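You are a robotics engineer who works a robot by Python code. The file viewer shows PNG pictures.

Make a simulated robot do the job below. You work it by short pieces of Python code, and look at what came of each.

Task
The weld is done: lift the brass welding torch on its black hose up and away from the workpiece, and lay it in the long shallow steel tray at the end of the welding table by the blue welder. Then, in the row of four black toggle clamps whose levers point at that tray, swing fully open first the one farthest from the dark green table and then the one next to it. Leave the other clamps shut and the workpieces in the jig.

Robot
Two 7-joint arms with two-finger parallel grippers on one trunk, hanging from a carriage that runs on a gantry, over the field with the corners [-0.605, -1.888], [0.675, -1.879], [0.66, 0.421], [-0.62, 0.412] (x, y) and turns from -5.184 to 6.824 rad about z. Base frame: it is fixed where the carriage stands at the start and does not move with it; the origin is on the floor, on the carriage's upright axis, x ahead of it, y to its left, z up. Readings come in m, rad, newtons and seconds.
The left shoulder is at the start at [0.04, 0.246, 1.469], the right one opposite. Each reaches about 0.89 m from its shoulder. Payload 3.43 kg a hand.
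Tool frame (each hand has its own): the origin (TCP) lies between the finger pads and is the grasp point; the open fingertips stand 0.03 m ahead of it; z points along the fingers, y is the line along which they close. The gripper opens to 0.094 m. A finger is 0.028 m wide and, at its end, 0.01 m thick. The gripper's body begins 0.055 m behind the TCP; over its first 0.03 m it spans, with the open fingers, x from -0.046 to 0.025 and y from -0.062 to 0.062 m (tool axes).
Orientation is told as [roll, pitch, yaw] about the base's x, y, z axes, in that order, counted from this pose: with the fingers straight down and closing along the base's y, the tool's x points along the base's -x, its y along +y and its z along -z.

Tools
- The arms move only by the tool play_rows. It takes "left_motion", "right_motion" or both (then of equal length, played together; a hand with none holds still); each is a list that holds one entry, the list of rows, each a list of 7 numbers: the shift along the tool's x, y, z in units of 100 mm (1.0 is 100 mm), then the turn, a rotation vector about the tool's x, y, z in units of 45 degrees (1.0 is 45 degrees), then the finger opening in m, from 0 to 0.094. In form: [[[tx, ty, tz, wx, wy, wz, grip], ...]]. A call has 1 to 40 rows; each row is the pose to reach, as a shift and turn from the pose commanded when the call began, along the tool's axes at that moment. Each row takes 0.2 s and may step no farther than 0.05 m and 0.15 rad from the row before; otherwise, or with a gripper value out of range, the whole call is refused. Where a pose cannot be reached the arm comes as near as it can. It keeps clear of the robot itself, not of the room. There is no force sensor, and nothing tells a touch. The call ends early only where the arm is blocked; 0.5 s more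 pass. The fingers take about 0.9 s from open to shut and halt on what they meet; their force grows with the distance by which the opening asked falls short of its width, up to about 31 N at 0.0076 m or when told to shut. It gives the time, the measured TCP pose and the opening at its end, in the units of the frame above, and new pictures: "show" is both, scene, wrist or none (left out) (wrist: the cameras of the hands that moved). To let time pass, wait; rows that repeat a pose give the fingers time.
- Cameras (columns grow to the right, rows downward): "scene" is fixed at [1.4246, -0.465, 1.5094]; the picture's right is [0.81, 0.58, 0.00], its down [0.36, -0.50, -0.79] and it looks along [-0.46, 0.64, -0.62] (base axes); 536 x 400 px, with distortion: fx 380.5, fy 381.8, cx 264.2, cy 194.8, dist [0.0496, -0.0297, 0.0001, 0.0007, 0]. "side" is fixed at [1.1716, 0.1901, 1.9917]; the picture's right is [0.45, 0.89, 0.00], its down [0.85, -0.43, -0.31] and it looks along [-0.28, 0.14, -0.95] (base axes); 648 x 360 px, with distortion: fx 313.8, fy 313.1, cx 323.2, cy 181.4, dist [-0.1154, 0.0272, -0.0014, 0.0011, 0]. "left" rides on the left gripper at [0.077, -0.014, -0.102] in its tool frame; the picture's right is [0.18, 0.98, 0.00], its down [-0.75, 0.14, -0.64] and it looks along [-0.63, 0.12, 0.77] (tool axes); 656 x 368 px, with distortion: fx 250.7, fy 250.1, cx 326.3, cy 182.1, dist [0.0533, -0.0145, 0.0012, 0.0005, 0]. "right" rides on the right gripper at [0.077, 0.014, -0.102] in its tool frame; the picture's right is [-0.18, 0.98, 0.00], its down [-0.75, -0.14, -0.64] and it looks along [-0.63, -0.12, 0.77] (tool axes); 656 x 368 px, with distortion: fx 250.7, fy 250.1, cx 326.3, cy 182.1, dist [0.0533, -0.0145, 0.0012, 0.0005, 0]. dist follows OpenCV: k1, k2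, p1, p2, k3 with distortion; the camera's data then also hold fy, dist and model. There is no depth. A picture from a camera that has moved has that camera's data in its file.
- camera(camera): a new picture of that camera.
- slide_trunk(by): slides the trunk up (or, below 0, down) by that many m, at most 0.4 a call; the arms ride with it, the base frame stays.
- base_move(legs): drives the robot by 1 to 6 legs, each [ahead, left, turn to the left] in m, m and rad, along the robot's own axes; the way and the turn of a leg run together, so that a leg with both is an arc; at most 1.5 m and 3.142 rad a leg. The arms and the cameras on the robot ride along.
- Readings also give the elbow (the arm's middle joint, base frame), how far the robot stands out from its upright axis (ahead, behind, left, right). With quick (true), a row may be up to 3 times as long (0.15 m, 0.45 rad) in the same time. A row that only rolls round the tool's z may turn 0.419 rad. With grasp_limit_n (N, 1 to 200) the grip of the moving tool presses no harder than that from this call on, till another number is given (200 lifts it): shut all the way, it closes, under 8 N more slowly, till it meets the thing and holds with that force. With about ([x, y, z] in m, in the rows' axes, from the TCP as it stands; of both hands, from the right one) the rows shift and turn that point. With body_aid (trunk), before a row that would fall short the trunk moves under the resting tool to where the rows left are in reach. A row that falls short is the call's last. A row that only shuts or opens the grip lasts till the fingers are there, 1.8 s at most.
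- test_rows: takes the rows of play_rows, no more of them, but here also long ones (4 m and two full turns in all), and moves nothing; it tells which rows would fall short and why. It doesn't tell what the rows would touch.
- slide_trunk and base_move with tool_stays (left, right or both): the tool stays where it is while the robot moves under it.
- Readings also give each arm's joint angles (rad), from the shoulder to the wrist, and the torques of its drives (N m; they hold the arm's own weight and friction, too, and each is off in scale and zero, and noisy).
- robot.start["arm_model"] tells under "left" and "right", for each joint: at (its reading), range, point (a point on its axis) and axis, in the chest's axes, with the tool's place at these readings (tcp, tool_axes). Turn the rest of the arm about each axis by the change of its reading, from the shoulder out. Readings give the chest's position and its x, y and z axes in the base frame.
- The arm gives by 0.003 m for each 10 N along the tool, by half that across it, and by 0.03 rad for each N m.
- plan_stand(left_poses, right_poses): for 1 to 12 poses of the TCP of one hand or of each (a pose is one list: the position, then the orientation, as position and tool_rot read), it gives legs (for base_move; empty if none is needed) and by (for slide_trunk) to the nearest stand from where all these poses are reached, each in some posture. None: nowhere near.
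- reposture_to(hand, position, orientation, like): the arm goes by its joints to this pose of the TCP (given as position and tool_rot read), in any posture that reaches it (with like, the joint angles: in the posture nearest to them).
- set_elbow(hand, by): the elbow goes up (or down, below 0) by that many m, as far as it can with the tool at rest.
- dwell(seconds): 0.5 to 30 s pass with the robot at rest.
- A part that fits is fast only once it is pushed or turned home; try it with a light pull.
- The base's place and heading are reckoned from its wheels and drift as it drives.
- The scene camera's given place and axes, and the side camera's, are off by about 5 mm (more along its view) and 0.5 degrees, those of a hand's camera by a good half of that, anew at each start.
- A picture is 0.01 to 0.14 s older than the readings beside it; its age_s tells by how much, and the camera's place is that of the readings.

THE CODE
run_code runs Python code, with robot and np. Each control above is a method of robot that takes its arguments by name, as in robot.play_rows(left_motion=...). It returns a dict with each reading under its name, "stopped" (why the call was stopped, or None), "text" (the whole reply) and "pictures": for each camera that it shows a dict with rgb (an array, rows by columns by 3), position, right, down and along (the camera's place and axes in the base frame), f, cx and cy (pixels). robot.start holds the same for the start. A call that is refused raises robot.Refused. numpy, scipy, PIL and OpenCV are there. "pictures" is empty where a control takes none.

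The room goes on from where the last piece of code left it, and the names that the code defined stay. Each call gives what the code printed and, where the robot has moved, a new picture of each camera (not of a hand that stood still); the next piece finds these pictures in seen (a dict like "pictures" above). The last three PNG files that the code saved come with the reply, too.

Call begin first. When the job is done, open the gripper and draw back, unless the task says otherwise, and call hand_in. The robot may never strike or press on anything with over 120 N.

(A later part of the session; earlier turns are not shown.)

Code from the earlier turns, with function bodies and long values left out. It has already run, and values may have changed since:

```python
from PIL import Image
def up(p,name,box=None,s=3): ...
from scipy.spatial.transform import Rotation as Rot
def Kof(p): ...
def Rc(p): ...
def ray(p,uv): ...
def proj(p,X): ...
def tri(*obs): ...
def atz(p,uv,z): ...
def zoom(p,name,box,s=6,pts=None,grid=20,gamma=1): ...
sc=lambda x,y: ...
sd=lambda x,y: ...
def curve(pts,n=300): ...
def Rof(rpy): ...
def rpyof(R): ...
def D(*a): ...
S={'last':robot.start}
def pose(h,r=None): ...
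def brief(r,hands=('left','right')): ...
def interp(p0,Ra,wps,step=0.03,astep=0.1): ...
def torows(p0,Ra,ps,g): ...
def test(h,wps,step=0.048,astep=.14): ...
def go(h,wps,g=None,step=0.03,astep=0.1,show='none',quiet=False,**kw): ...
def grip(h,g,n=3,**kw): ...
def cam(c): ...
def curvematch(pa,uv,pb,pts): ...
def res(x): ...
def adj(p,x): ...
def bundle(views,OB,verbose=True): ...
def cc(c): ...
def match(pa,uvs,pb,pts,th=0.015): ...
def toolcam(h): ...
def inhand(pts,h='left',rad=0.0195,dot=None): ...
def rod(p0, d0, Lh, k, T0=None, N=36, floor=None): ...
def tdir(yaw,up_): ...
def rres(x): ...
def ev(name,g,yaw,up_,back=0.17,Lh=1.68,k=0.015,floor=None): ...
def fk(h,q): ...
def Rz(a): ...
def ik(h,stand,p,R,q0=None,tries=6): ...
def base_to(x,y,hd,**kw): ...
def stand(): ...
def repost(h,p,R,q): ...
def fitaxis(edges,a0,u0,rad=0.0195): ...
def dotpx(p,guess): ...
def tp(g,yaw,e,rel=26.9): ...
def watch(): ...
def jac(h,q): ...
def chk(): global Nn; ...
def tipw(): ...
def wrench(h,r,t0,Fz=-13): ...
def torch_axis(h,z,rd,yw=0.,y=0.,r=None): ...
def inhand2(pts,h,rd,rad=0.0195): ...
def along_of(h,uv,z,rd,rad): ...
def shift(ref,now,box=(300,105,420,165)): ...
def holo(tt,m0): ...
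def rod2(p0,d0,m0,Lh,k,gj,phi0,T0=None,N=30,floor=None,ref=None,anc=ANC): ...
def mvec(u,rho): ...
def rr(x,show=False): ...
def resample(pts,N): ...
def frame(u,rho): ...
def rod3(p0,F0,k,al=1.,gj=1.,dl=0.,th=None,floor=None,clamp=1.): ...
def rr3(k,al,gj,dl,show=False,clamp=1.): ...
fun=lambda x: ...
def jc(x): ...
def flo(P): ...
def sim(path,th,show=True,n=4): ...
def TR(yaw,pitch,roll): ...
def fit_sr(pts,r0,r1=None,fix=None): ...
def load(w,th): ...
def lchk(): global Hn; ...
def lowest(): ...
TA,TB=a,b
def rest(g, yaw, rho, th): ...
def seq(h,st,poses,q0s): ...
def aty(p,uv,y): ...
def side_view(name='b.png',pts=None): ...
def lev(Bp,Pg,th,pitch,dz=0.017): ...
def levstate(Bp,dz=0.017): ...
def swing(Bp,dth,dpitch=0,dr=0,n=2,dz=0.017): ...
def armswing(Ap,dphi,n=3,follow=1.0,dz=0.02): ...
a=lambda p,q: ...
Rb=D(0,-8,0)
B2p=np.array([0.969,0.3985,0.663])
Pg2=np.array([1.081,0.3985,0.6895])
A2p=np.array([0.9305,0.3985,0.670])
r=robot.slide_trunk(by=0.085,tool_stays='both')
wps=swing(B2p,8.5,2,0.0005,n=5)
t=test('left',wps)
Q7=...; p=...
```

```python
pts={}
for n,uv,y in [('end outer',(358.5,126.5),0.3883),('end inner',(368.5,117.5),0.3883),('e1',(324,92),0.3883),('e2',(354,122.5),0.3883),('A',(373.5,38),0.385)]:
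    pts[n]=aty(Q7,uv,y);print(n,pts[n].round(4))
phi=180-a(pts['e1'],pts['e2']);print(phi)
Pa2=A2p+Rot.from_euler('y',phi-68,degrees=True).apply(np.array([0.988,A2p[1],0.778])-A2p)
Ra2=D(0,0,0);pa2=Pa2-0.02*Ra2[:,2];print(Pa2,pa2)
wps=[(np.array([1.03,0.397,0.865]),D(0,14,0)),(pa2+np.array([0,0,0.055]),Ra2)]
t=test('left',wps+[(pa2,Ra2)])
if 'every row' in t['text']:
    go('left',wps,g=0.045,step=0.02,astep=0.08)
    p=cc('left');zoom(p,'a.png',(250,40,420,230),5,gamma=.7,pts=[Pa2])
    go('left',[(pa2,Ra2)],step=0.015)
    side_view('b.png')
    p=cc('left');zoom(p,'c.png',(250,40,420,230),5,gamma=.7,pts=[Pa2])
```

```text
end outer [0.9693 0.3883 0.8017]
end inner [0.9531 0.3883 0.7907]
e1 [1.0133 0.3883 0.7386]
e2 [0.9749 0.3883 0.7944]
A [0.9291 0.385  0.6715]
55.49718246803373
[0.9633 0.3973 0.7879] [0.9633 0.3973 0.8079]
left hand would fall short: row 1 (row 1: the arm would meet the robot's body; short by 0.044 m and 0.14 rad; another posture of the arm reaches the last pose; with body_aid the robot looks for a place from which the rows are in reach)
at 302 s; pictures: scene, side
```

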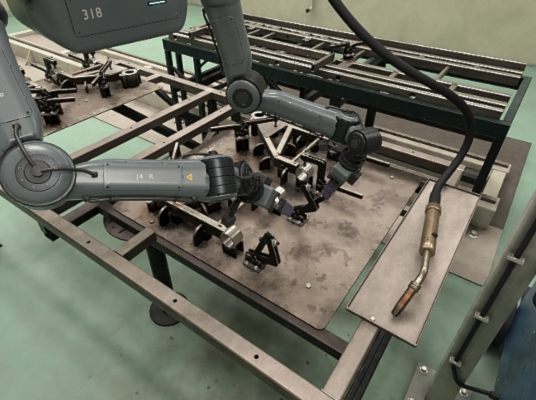

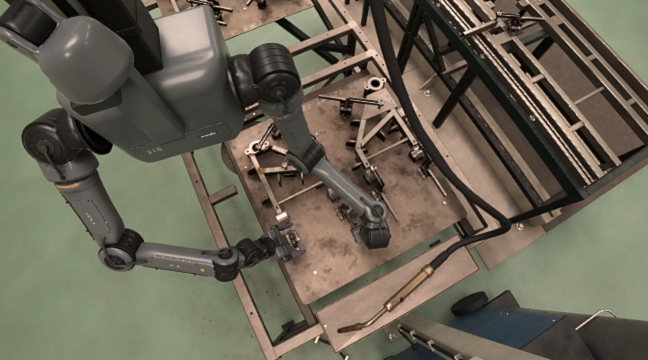

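```python
p,R=pose('left')
wps=[(p+np.array([0.002,0,0]),D(0,12,0)),(np.array([1.04,0.397,0.86]),D(0,4,0)),(pa2+np.array([0,0,0.055]),Ra2)]
t=test('left',wps+[(pa2,Ra2)])
if 'every row' in t['text']:
    go('left',wps,g=0.045,step=0.02,astep=0.08)
    p=cc('left');zoom(p,'a.png',(250,40,420,230),5,gamma=.7,pts=[Pa2])
    go('left',[(pa2,Ra2)],step=0.015)
    side_view('b.png')
    p=cc('left');zoom(p,'c.png',(250,40,420,230),5,gamma=.7,pts=[Pa2])
```

```text
every row is in reach
t 304.5 stopped None base [0.662, 0.0516, -0.174] chest [0.6573, 0.0487, 1.4263]
  left [0.9663, 0.3967, 0.8635] [0.2 0.1 0.2] op 0.0456 
    q [-0.258, -0.211, 0.806, 1.874, -0.963, -1.522, 0.314] tq [1.54, 3.88, -1.0, 8.24, 0.03, -0.04, -0.07] elb [0.6702, 0.2485, 1.0956]
t 305.7 stopped None base [0.662, 0.0516, -0.174] chest [0.6572, 0.0487, 1.4265]
  left [0.9611, 0.3981, 0.8087] [ 0.1  0.1 -0.1] op 0.0456 
    q [-0.372, -0.009, 0.574, 1.703, -0.806, -1.306, 0.417] tq [0.66, 6.09, -0.11, 8.19, 0.06, -0.04, -0.02] elb [0.6456, 0.3152, 1.1014]
at 306 s; pictures: scene, left, side, a.png, b.png, c.png
```

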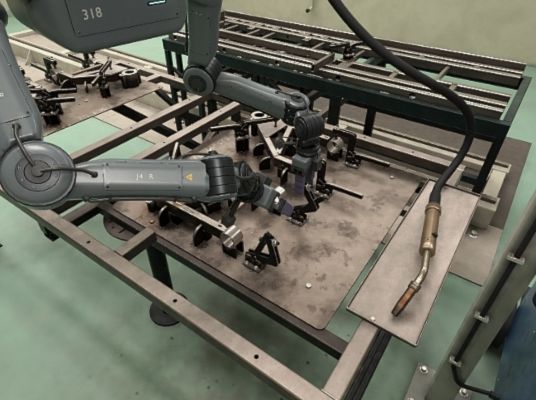

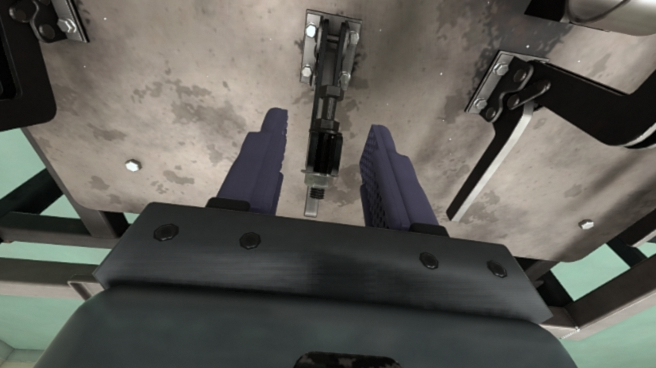

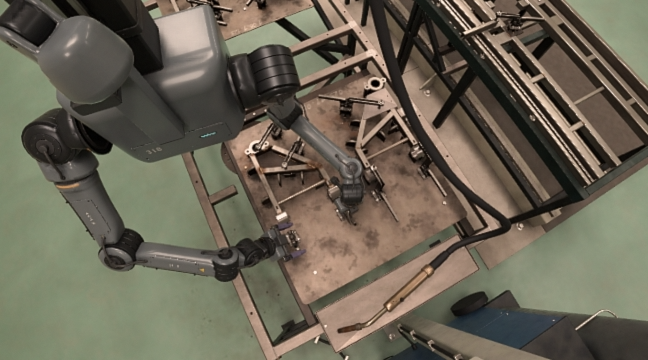

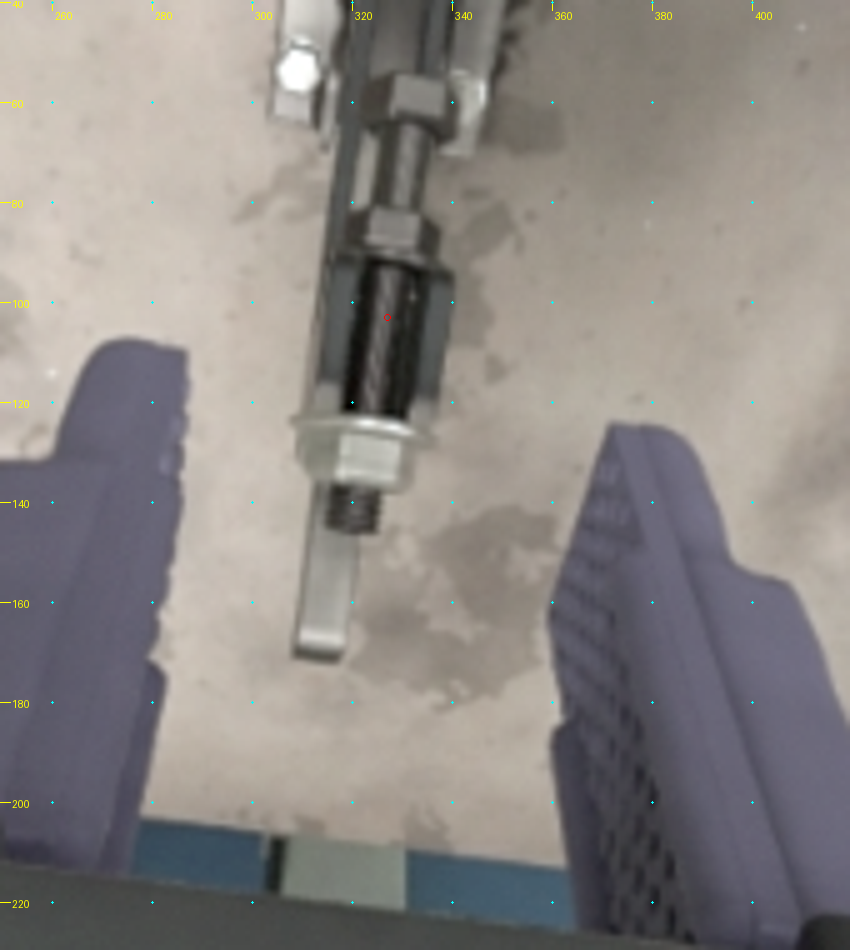

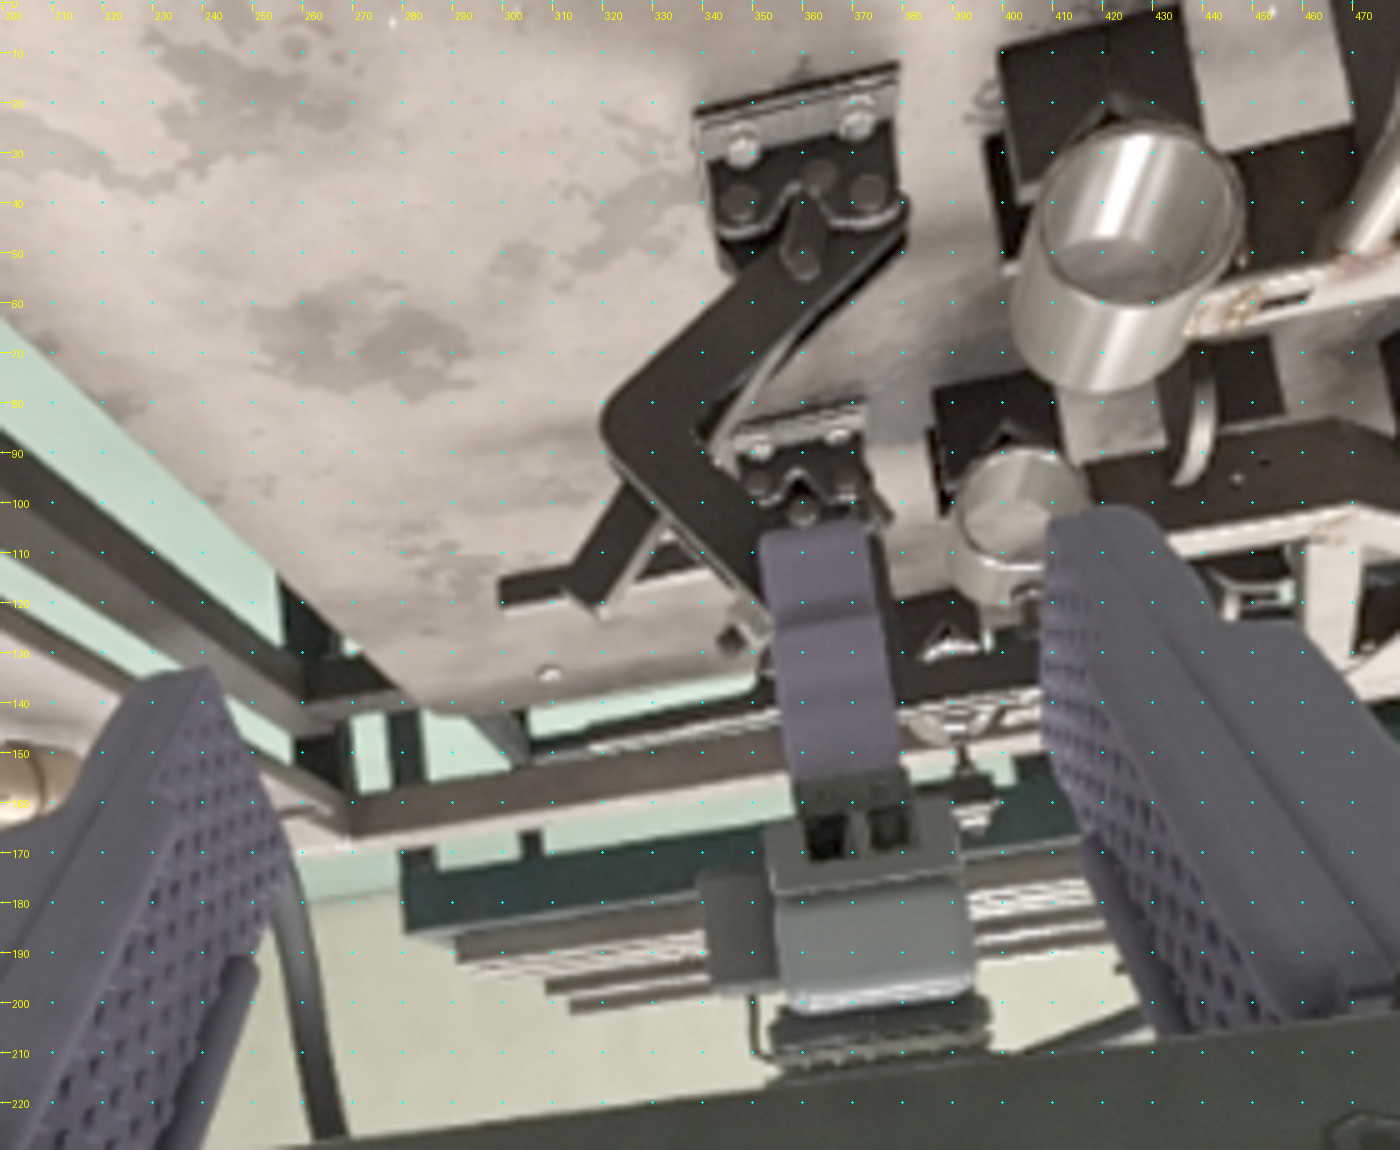

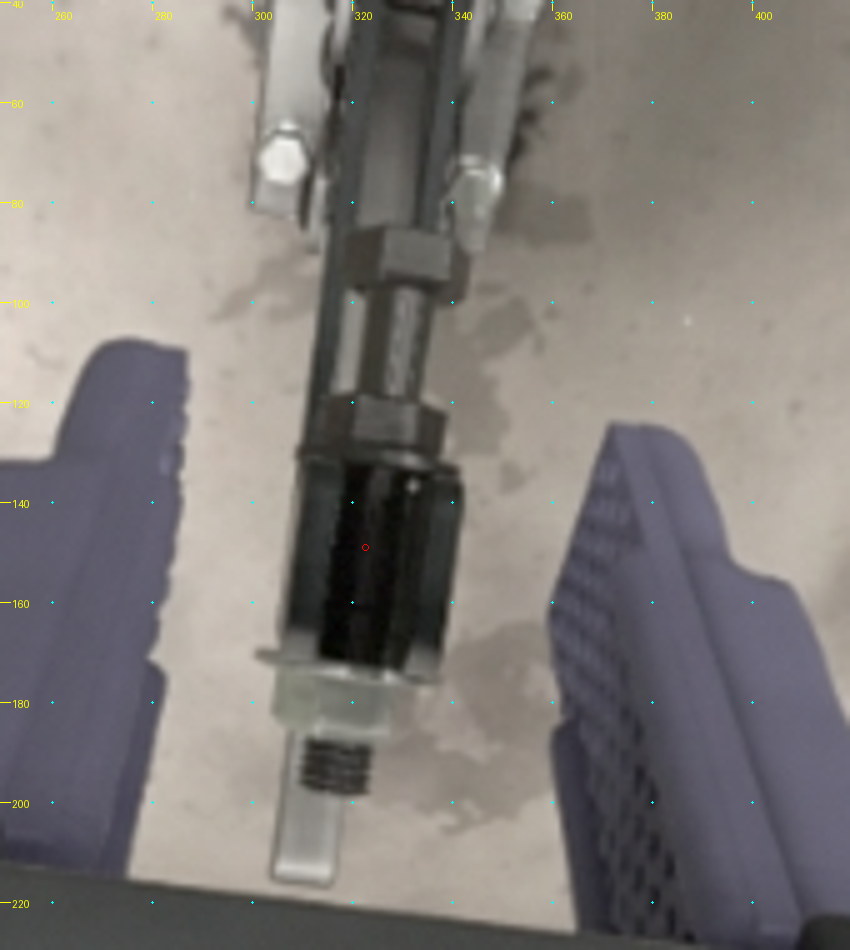

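```python
p,R=pose('left')
go('left',[(p+np.array([0.001,-0.0013,0]),R)],step=0.01,quiet=True)
grip('left',0.0,2)
if 0.014<S['last']['left_opening']<0.022:
    wps=armswing(A2p,17,9,follow=0.9)
    t=test('left',wps)
    if 'every row' in t['text']:
        go('left',wps,step=0.006,astep=0.04);print('target',wps[-1][0])
Q8=cc('right');zoom(Q8,'b.png',(290,10,410,150),8,gamma=.5,grid=10)
p=cc('left');zoom(p,'c.png',(250,0,420,230),4,gamma=.7)
```

```text
t 307.1 stopped None base [0.662, 0.0516, -0.174] chest [0.6572, 0.0489, 1.4265]
  left [0.9633, 0.3972, 0.8075] [0.1 0.1 0.1] op 0.0174 
    q [-0.372, -0.009, 0.569, 1.705, -0.801, -1.307, 0.419] tq [0.63, 5.11, -0.53, 8.23, -0.02, 0.08, -0.09] elb [0.6468, 0.3138, 1.1005]
every row is in reach
t 309.4 stopped None base [0.662, 0.0516, -0.174] chest [0.6569, 0.049, 1.4265]
  left [1.0009, 0.3975, 0.793] [-0.1 16.2  0.1] op 0.0174 
    q [-0.093, 0.035, 0.583, 1.4, -0.799, -1.614, 0.387] tq [5.44, 5.34, -1.23, 8.67, -0.24, 0.78, -0.34] elb [0.7416, 0.3145, 1.084]
target [1.0015 0.3972 0.7921]
at 309 s; pictures: scene, left, side, b.png, c.png
```

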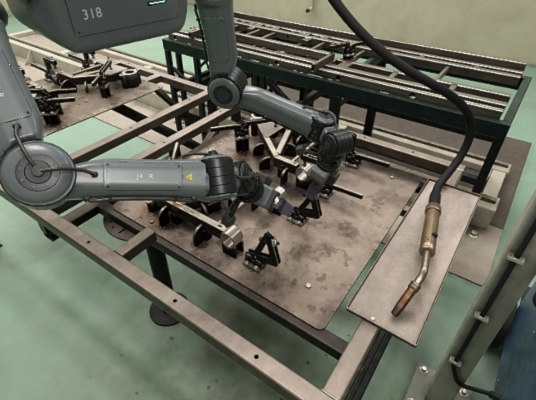

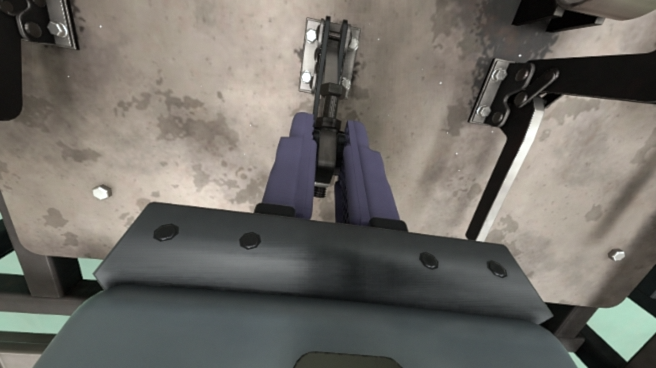

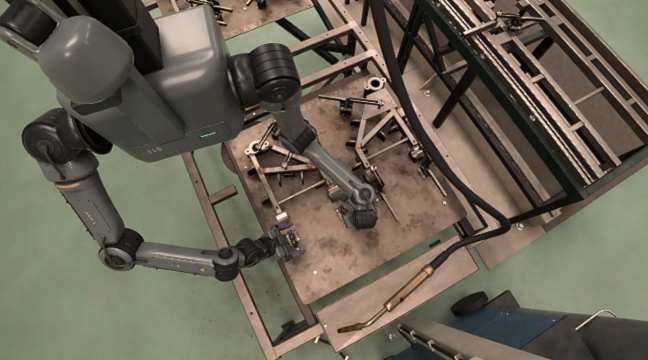

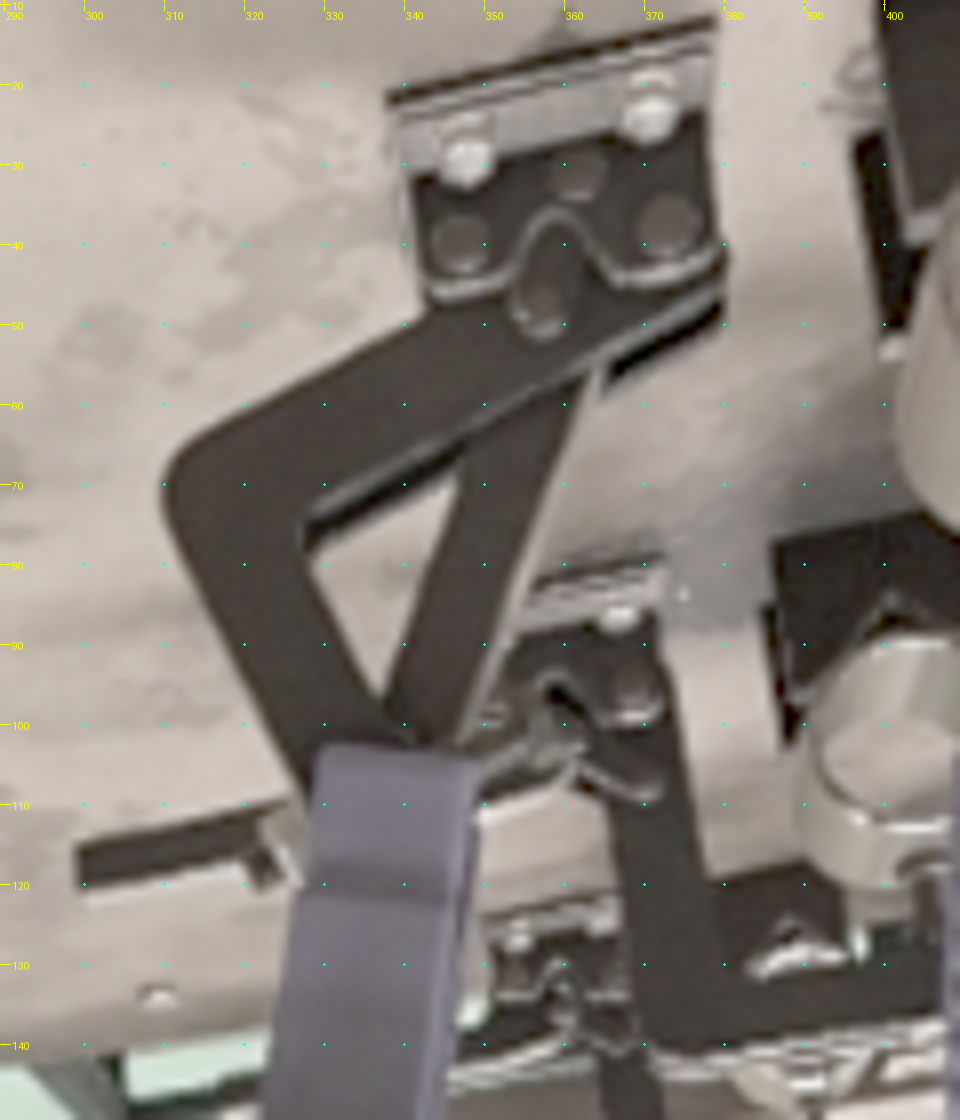

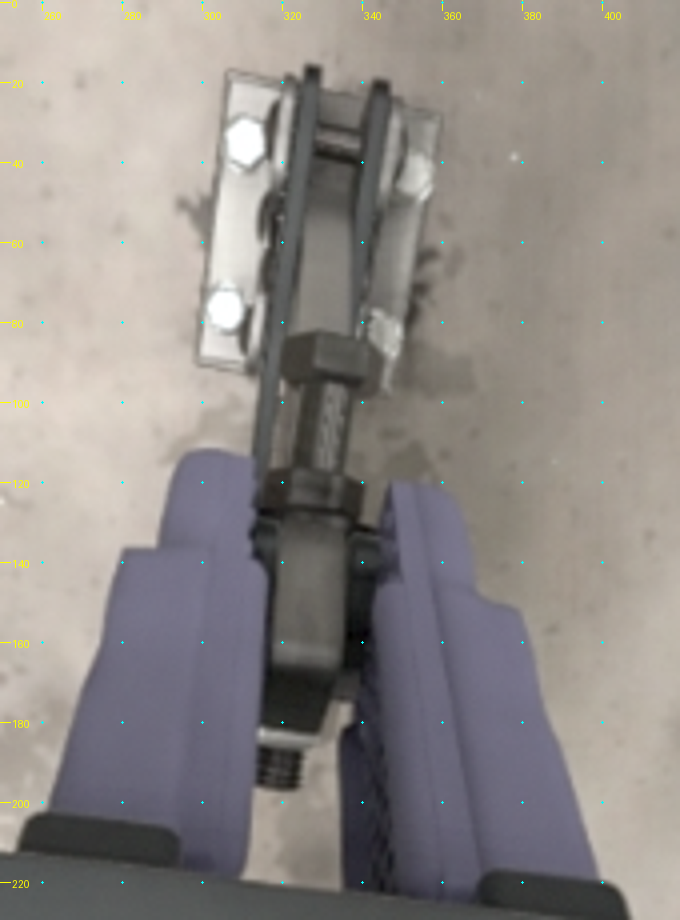

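```python
for k in range(3):
    wps=armswing(A2p,2.0,2,follow=0.5)
    r=go('left',wps,step=0.004,astep=0.03);lag=np.linalg.norm(pose('left')[0]-wps[-1][0]);print('lag',lag)
    if r['left_joint torques'][5]>2.0 or lag>0.0035: break
Q9=cc('right');zoom(Q9,'b.png',(290,10,410,150),8,gamma=.5,grid=10)
p=cc('left');zoom(p,'c.png',(250,0,420,230),4,gamma=.7)
```

```text
t 310.2 stopped None base [0.662, 0.0516, -0.174] chest [0.6569, 0.049, 1.4265]
  left [1.0014, 0.3982, 0.7904] [ 0.  17.2  0.2] op 0.0174 
    q [-0.079, 0.042, 0.576, 1.375, -0.791, -1.625, 0.389] tq [6.37, 6.53, -1.32, 7.86, -0.15, 0.89, -0.31] elb [0.7465, 0.3172, 1.0886]
lag 0.003492435920243475
t 310.9 stopped None base [0.6619, 0.0516, -0.174] chest [0.6567, 0.0497, 1.4263]
  left [1.0032, 0.3969, 0.7904] [-0.1 18.   0.2] op 0.0174 
    q [-0.063, 0.051, 0.569, 1.353, -0.784, -1.632, 0.387] tq [7.61, 6.54, -1.02, 7.18, 0.07, 1.49, -0.26] elb [0.7524, 0.3176, 1.0871]
lag 0.0034258520626163783
t 311.4 stopped None base [0.6619, 0.0516, -0.172] chest [0.6573, 0.0498, 1.4271]
  left [1.0037, 0.3969, 0.7901] [ 0.1 18.9  0.3] op 0.0175 
    q [-0.051, 0.054, 0.567, 1.335, -0.78, -1.646, 0.387] tq [9.21, 7.54, -1.56, 6.88, 0.28, 2.96, -0.43] elb [0.7574, 0.3161, 1.0864]
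lag 0.003986631673921232
at 311 s; pictures: scene, left, side, b.png, c.png
```

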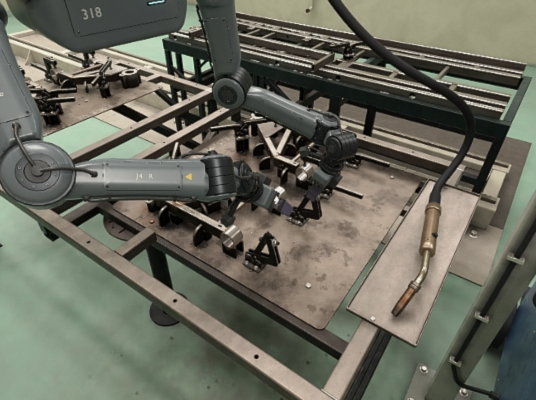

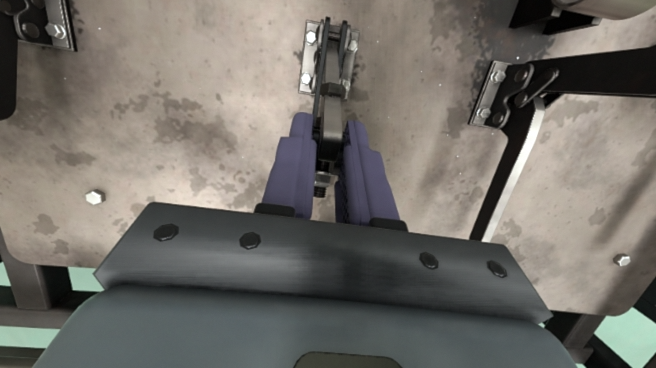

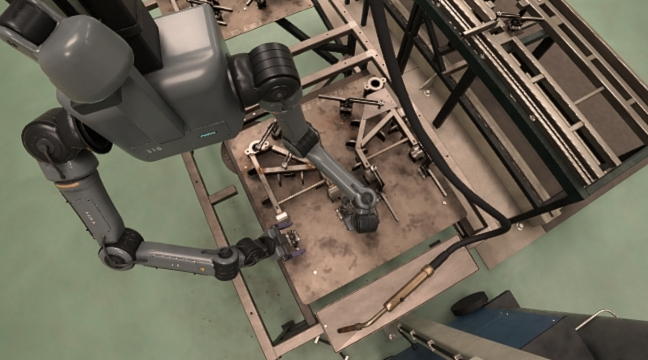

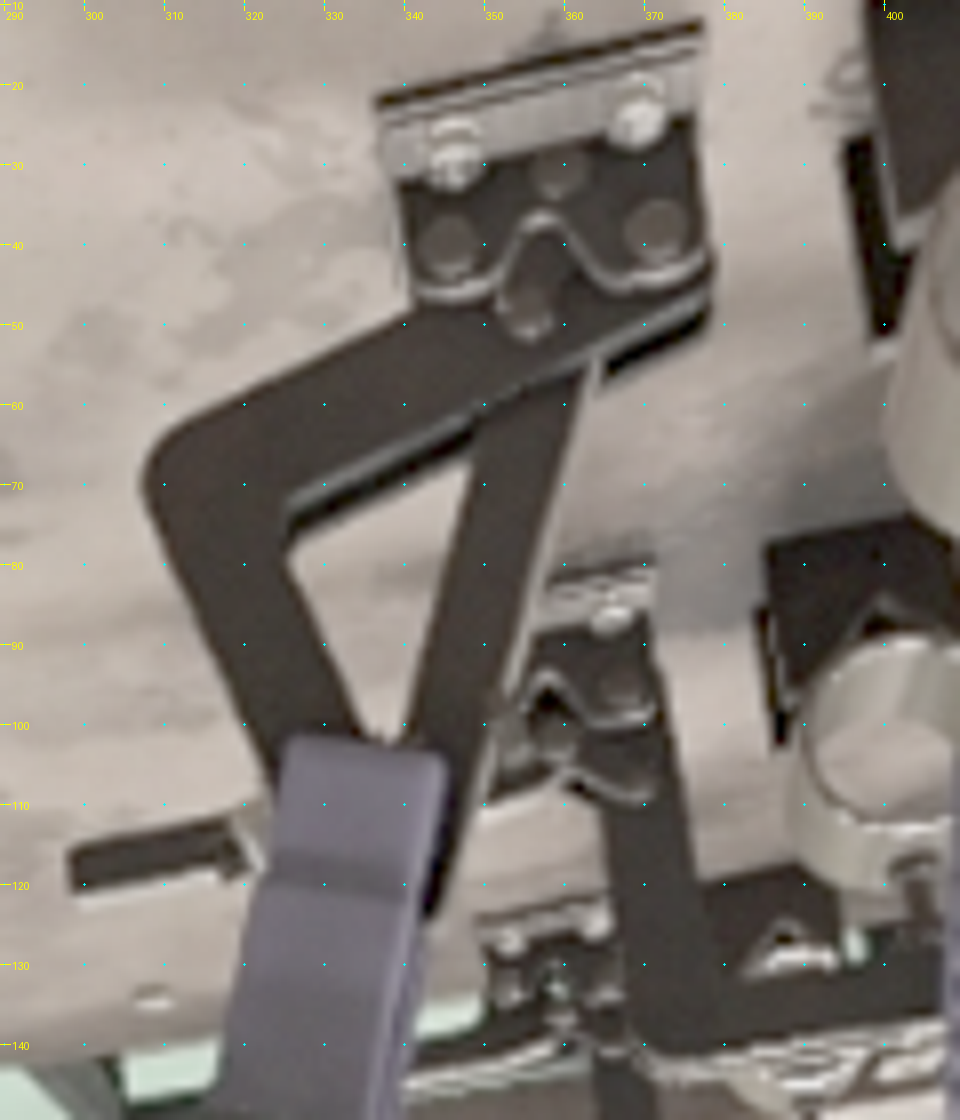

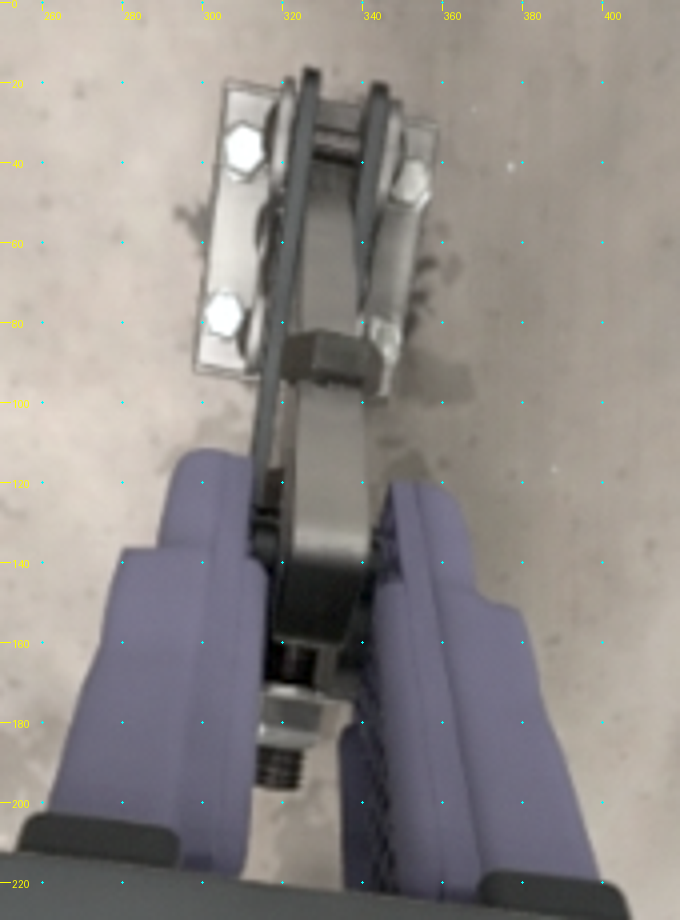

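```python
go('left',armswing(A2p,-1.5,2,follow=0.5),step=0.004,astep=0.03)
grip('left',0.045,3)
p,R=pose('left')
go('left',[(p+np.array([0,0,0.045]),D(0,10,0))],step=0.015)
Q10=cc('right');zoom(Q10,'a.png',(290,10,410,150),8,gamma=.5,grid=10)
ft=np.array([0.9865,0.397,0.7805]);pb=ft-0.03*Rb[:,2]
wps=[(np.array([0.99,0.397,0.84]),D(0,2,0)),(pb+np.array([0,0,0.015]),Rb),(pb,Rb)]
t=test('left',wps)
if 'every row' in t['text']:
    go('left',wps,g=0.035,step=0.015,astep=0.08)
    grip('left',0.0,2)
    Q11=cc('right');zoom(Q11,'b.png',(290,10,410,150),8,gamma=.5,grid=10)
    if 0.007<S['last']['left_opening']<0.012:
        wps=swing(B2p,3,-2,0,n=3,dz=0.026)
        go('left',wps,step=0.004,astep=0.03);print('target',wps[-1][0])
        Q12=cc('right');zoom(Q12,'c.png',(290,10,410,150),8,gamma=.5,grid=10)
```

```text
t 312.1 stopped None base [0.6621, 0.0516, -0.174] chest [0.6578, 0.0491, 1.4248]
  left [1.0052, 0.3974, 0.7904] [-0.1 19.1  0.1] op 0.0173 
    q [-0.051, 0.052, 0.569, 1.335, -0.78, -1.649, 0.386] tq [8.99, 7.42, -1.71, 7.17, 0.27, 2.56, -0.13] elb [0.7574, 0.3161, 1.0864]
t 313.5 stopped None base [0.662, 0.0516, -0.174] chest [0.6573, 0.0485, 1.4269]
  left [1.0108, 0.3947, 0.7867] [-0.2 17.7  0. ] op 0.0455 
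    q [-0.056, 0.063, 0.557, 1.328, -0.775, -1.614, 0.387] tq [5.74, 8.11, -0.78, 7.95, 0.0, -0.15, -0.02] elb [0.7547, 0.3204, 1.0894]
t 314.8 stopped None base [0.662, 0.0516, -0.174] chest [0.6574, 0.0485, 1.427]
  left [1.0105, 0.3965, 0.8311] [ 0.2  9.7 -0.4] op 0.0455 
    q [-0.12, -0.051, 0.665, 1.593, -0.843, -1.637, 0.346] tq [4.36, 6.47, -1.23, 8.12, 0.06, -0.16, 0.02] elb [0.7263, 0.2889, 1.0871]
every row is in reach
t 316.7 stopped None base [0.662, 0.0516, -0.174] chest [0.6574, 0.0485, 1.4265]
  left [0.9827, 0.3965, 0.8111] [-0.1 -7.9  0.2] op 0.0354 
    q [-0.429, 0.035, 0.499, 1.738, -0.681, -1.143, 0.398] tq [-0.29, 5.99, 0.65, 7.98, 0.08, 0.2, -0.08] elb [0.6301, 0.3279, 1.1077]
t 317.8 stopped None base [0.6621, 0.0516, -0.174] chest [0.6576, 0.0487, 1.4265]
  left [0.9821, 0.3973, 0.8112] [ 0.1 -7.9  0.2] op 0.0094 
    q [-0.431, 0.035, 0.499, 1.738, -0.679, -1.143, 0.398] tq [-0.31, 4.31, 0.16, 8.05, -0.32, -0.07, -0.13] elb [0.6297, 0.3293, 1.1066]
t 318.9 stopped None base [0.6621, 0.0516, -0.174] chest [0.6598, 0.0499, 1.4259]
  left [0.982, 0.3975, 0.8109] [  0.2 -10.    0.4] op 0.0094 
    q [-0.466, 0.042, 0.476, 1.754, -0.634, -1.093, 0.387] tq [-5.49, 2.9, -0.31, 7.34, -0.59, -1.02, -0.05] elb [0.6195, 0.3375, 1.1107]
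target [0.9748 0.3973 0.8118]
at 319 s; pictures: scene, right, left, side, a.png, b.png, c.png
```

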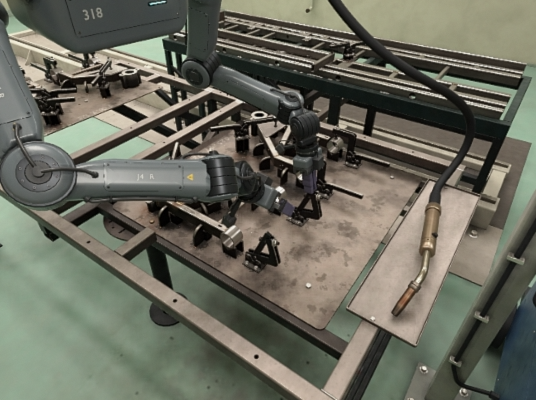

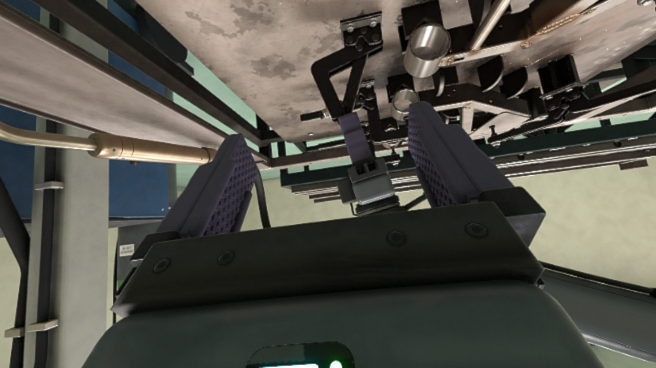

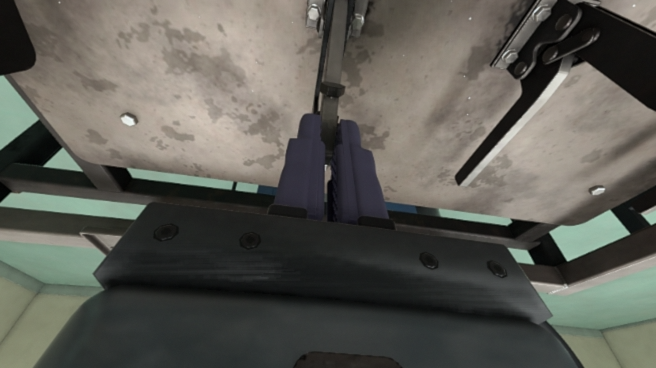

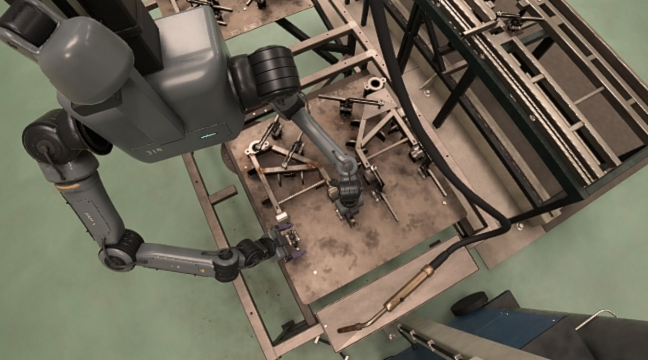

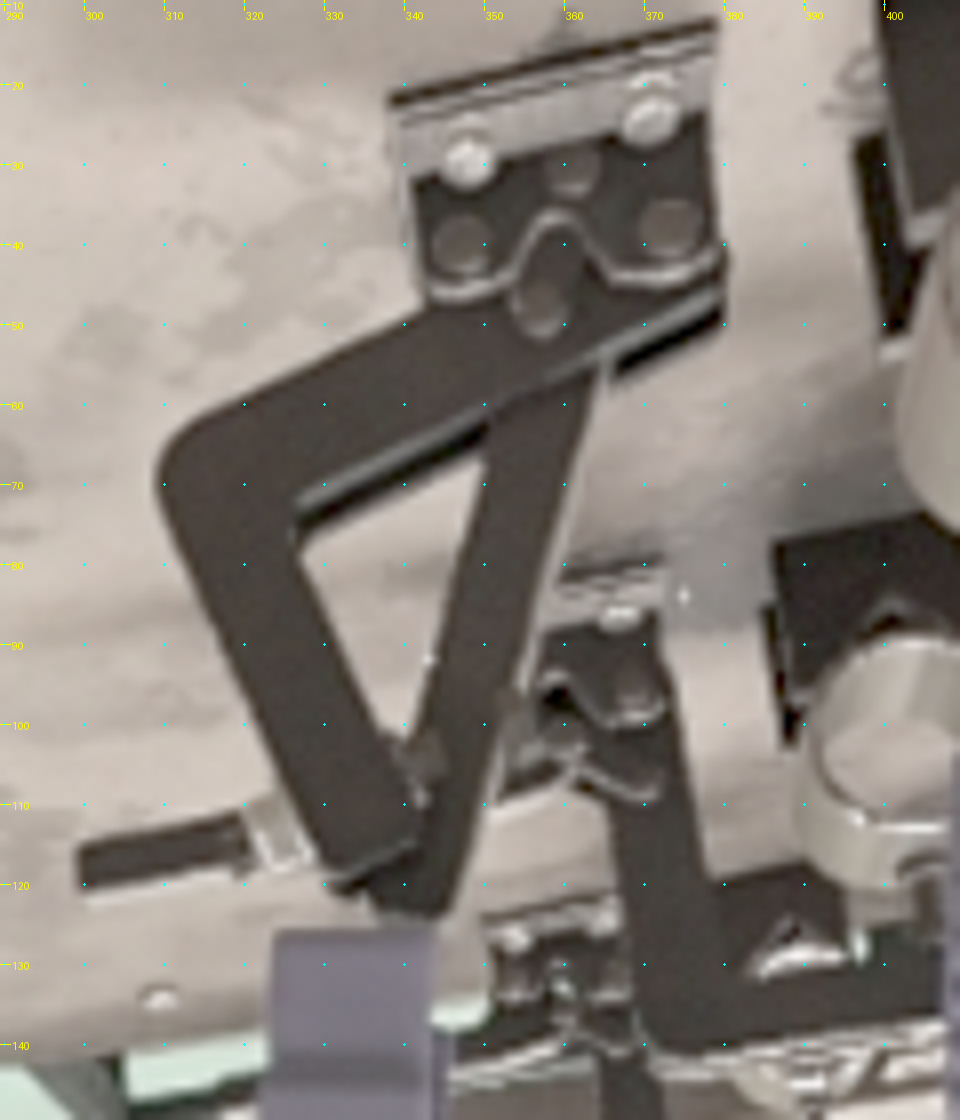

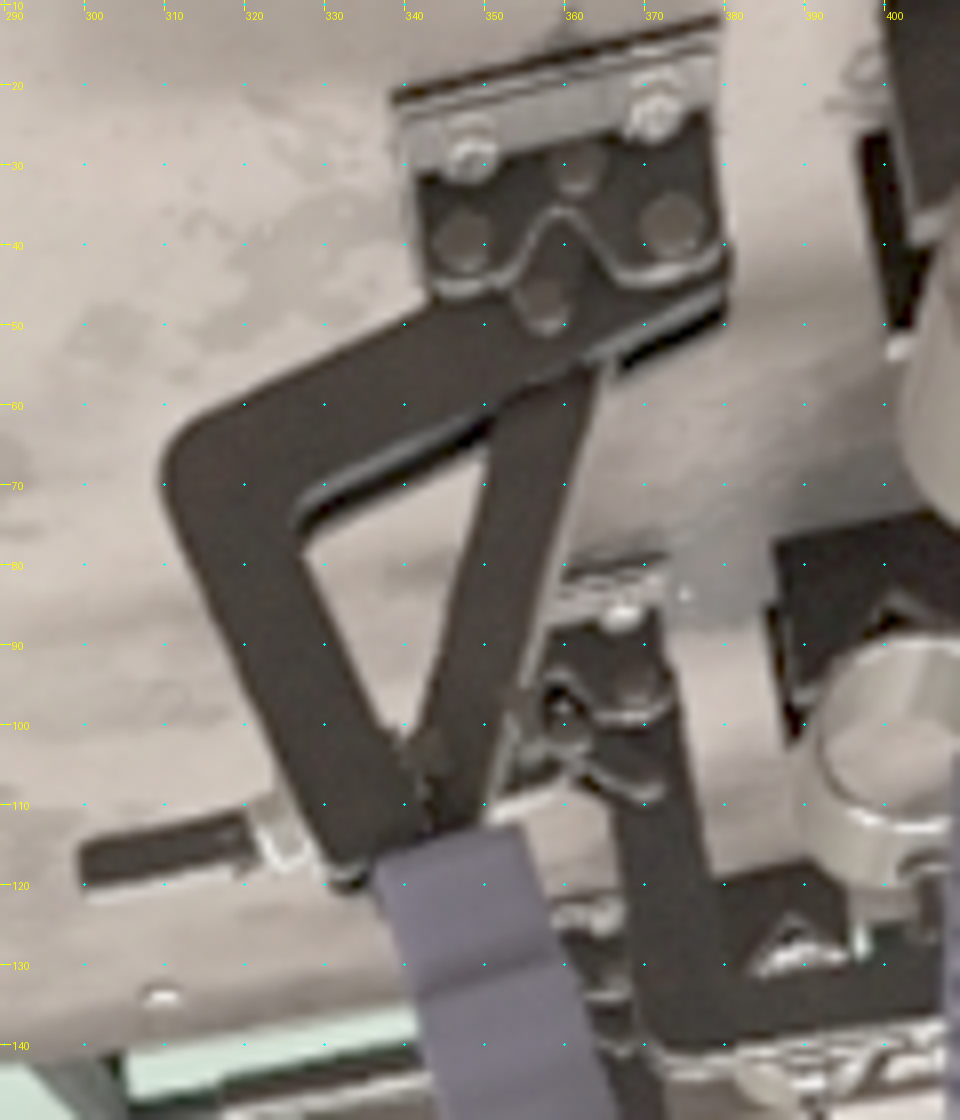

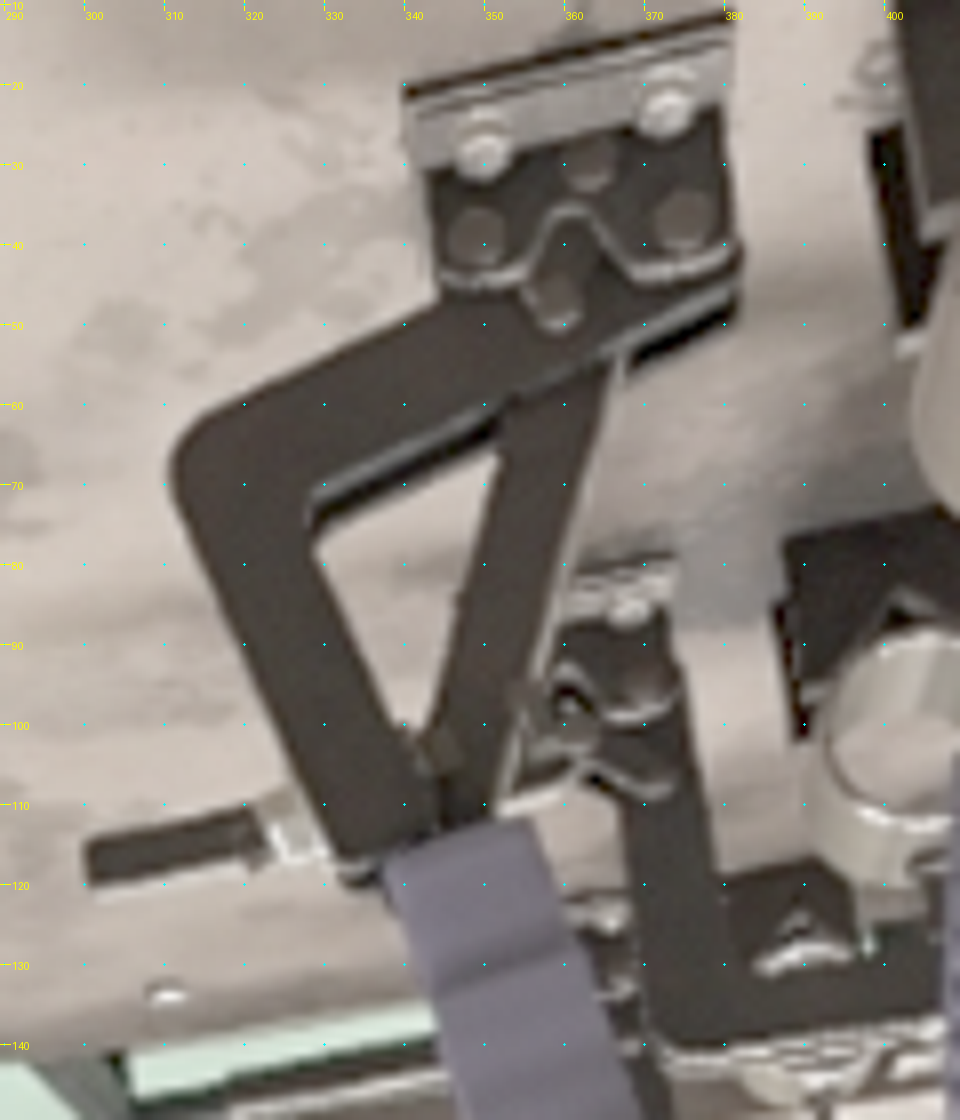

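```python
p,R=pose('left')
go('left',[(p+np.array([0.003,0,0]),R)],step=0.004,quiet=True)
grip('left',0.04,3)
p,R=pose('left')
wps=[(p+np.array([0.003,0,0.03]),R),(p+np.array([0.04,-0.02,0.11]),D(0,-5,0))]
t=test('left',wps)
if 'every row' in t['text']:
    go('left',wps,step=0.02)
    r=robot.dwell(seconds=3);brief(r,())
C2open=cc('right');zoom(C2open,'b.png',(290,10,410,150),8,gamma=.5,grid=10)
pts={}
for n,uv,y in [('u1',(363,57),0.392),('u2',(346,118),0.392),('e1',(311,76),0.3883),('e2',(328,113),0.3883)]:
    pts[n]=aty(C2open,uv,y)
print(a(pts['u1'],pts['u2']),180-a(pts['e1'],pts['e2']))
```

```text
t 320.6 stopped None base [0.662, 0.0516, -0.174] chest [0.6587, 0.0496, 1.4253]
  left [0.9775, 0.3966, 0.8112] [  0.2 -10.    0.4] op 0.0401 
    q [-0.469, 0.04, 0.478, 1.761, -0.634, -1.093, 0.387] tq [-0.41, 6.14, 0.47, 8.37, 0.11, 0.18, -0.04] elb [0.6179, 0.3334, 1.1097]
every row is in reach
t 324.3 stopped None base [0.662, 0.0516, -0.174] chest [0.658, 0.0499, 1.4269]
  left [1.0184, 0.3767, 0.922] [-0.2 -4.9 -0.3] op 0.0401 
    q [-0.136, 1.115, -0.38, 1.969, -1.161, -0.654, 2.037] tq [5.48, 16.5, 3.73, 5.05, 0.09, 0.04, -0.04] elb [0.7996, 0.5773, 1.2639]
t 327.3 stopped None base [0.662, 0.0516, -0.174] chest [0.658, 0.0499, 1.427]
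67.12939382517214 73.7578469149708
at 327 s; pictures: scene, left, side, b.png
```

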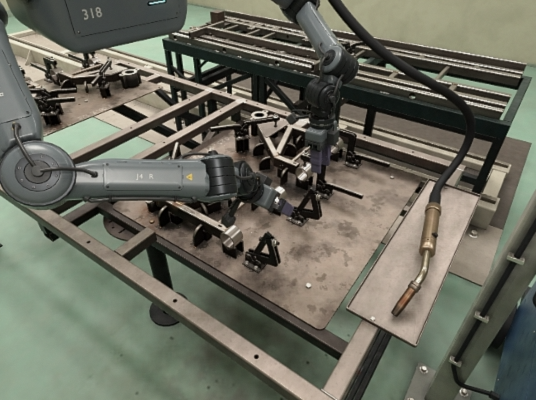

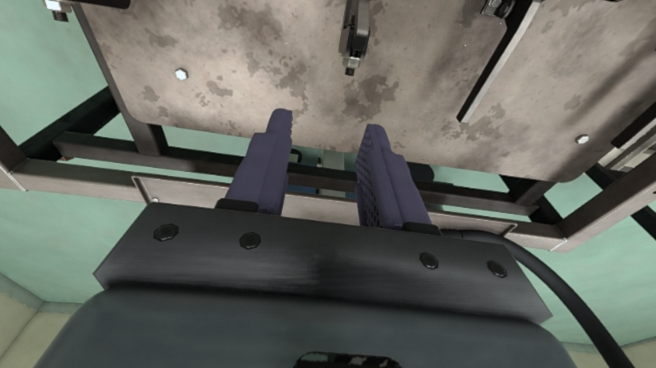

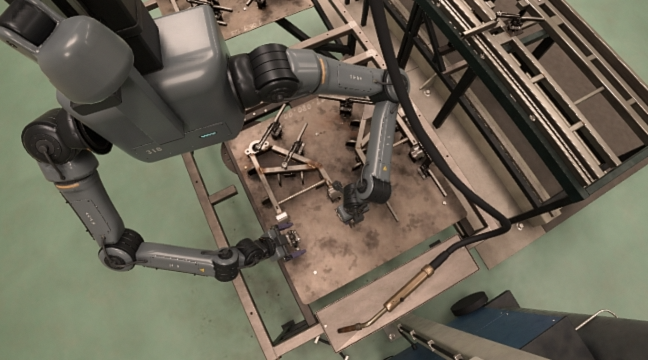

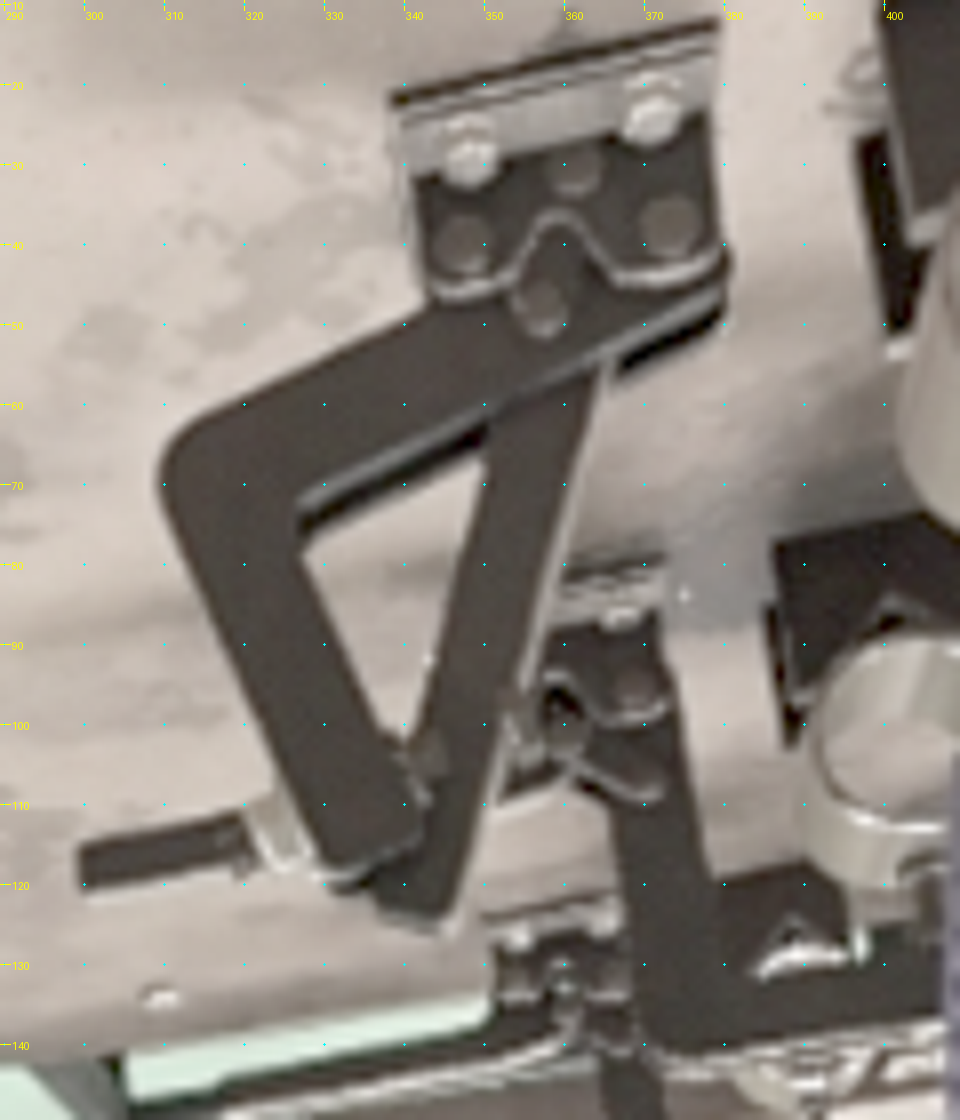

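```python
sc=cc('scene');sd=cc('side')
def sbs(pa,pb,box,s,name,gamma=.8):
    ims=[]
    for p in (pa,pb):
        x=(255*(p['rgb']/255.)**gamma).astype(np.uint8);im=Image.fromarray(x).crop(box);ims.append(im.resize((int(im.width*s),int(im.height*s)),Image.BICUBIC))
    o=Image.new('RGB',(ims[0].width*2+10,ims[0].height));o.paste(ims[0],(0,0));o.paste(ims[1],(ims[0].width+10,0));o.save(name)
sbs(TA,sc,(290,0,500,350),3,'a.png')
sbs(TB,sd,(320,0,530,350),3,'b.png')
```

```text
at 327 s; pictures: a.png, b.png
```

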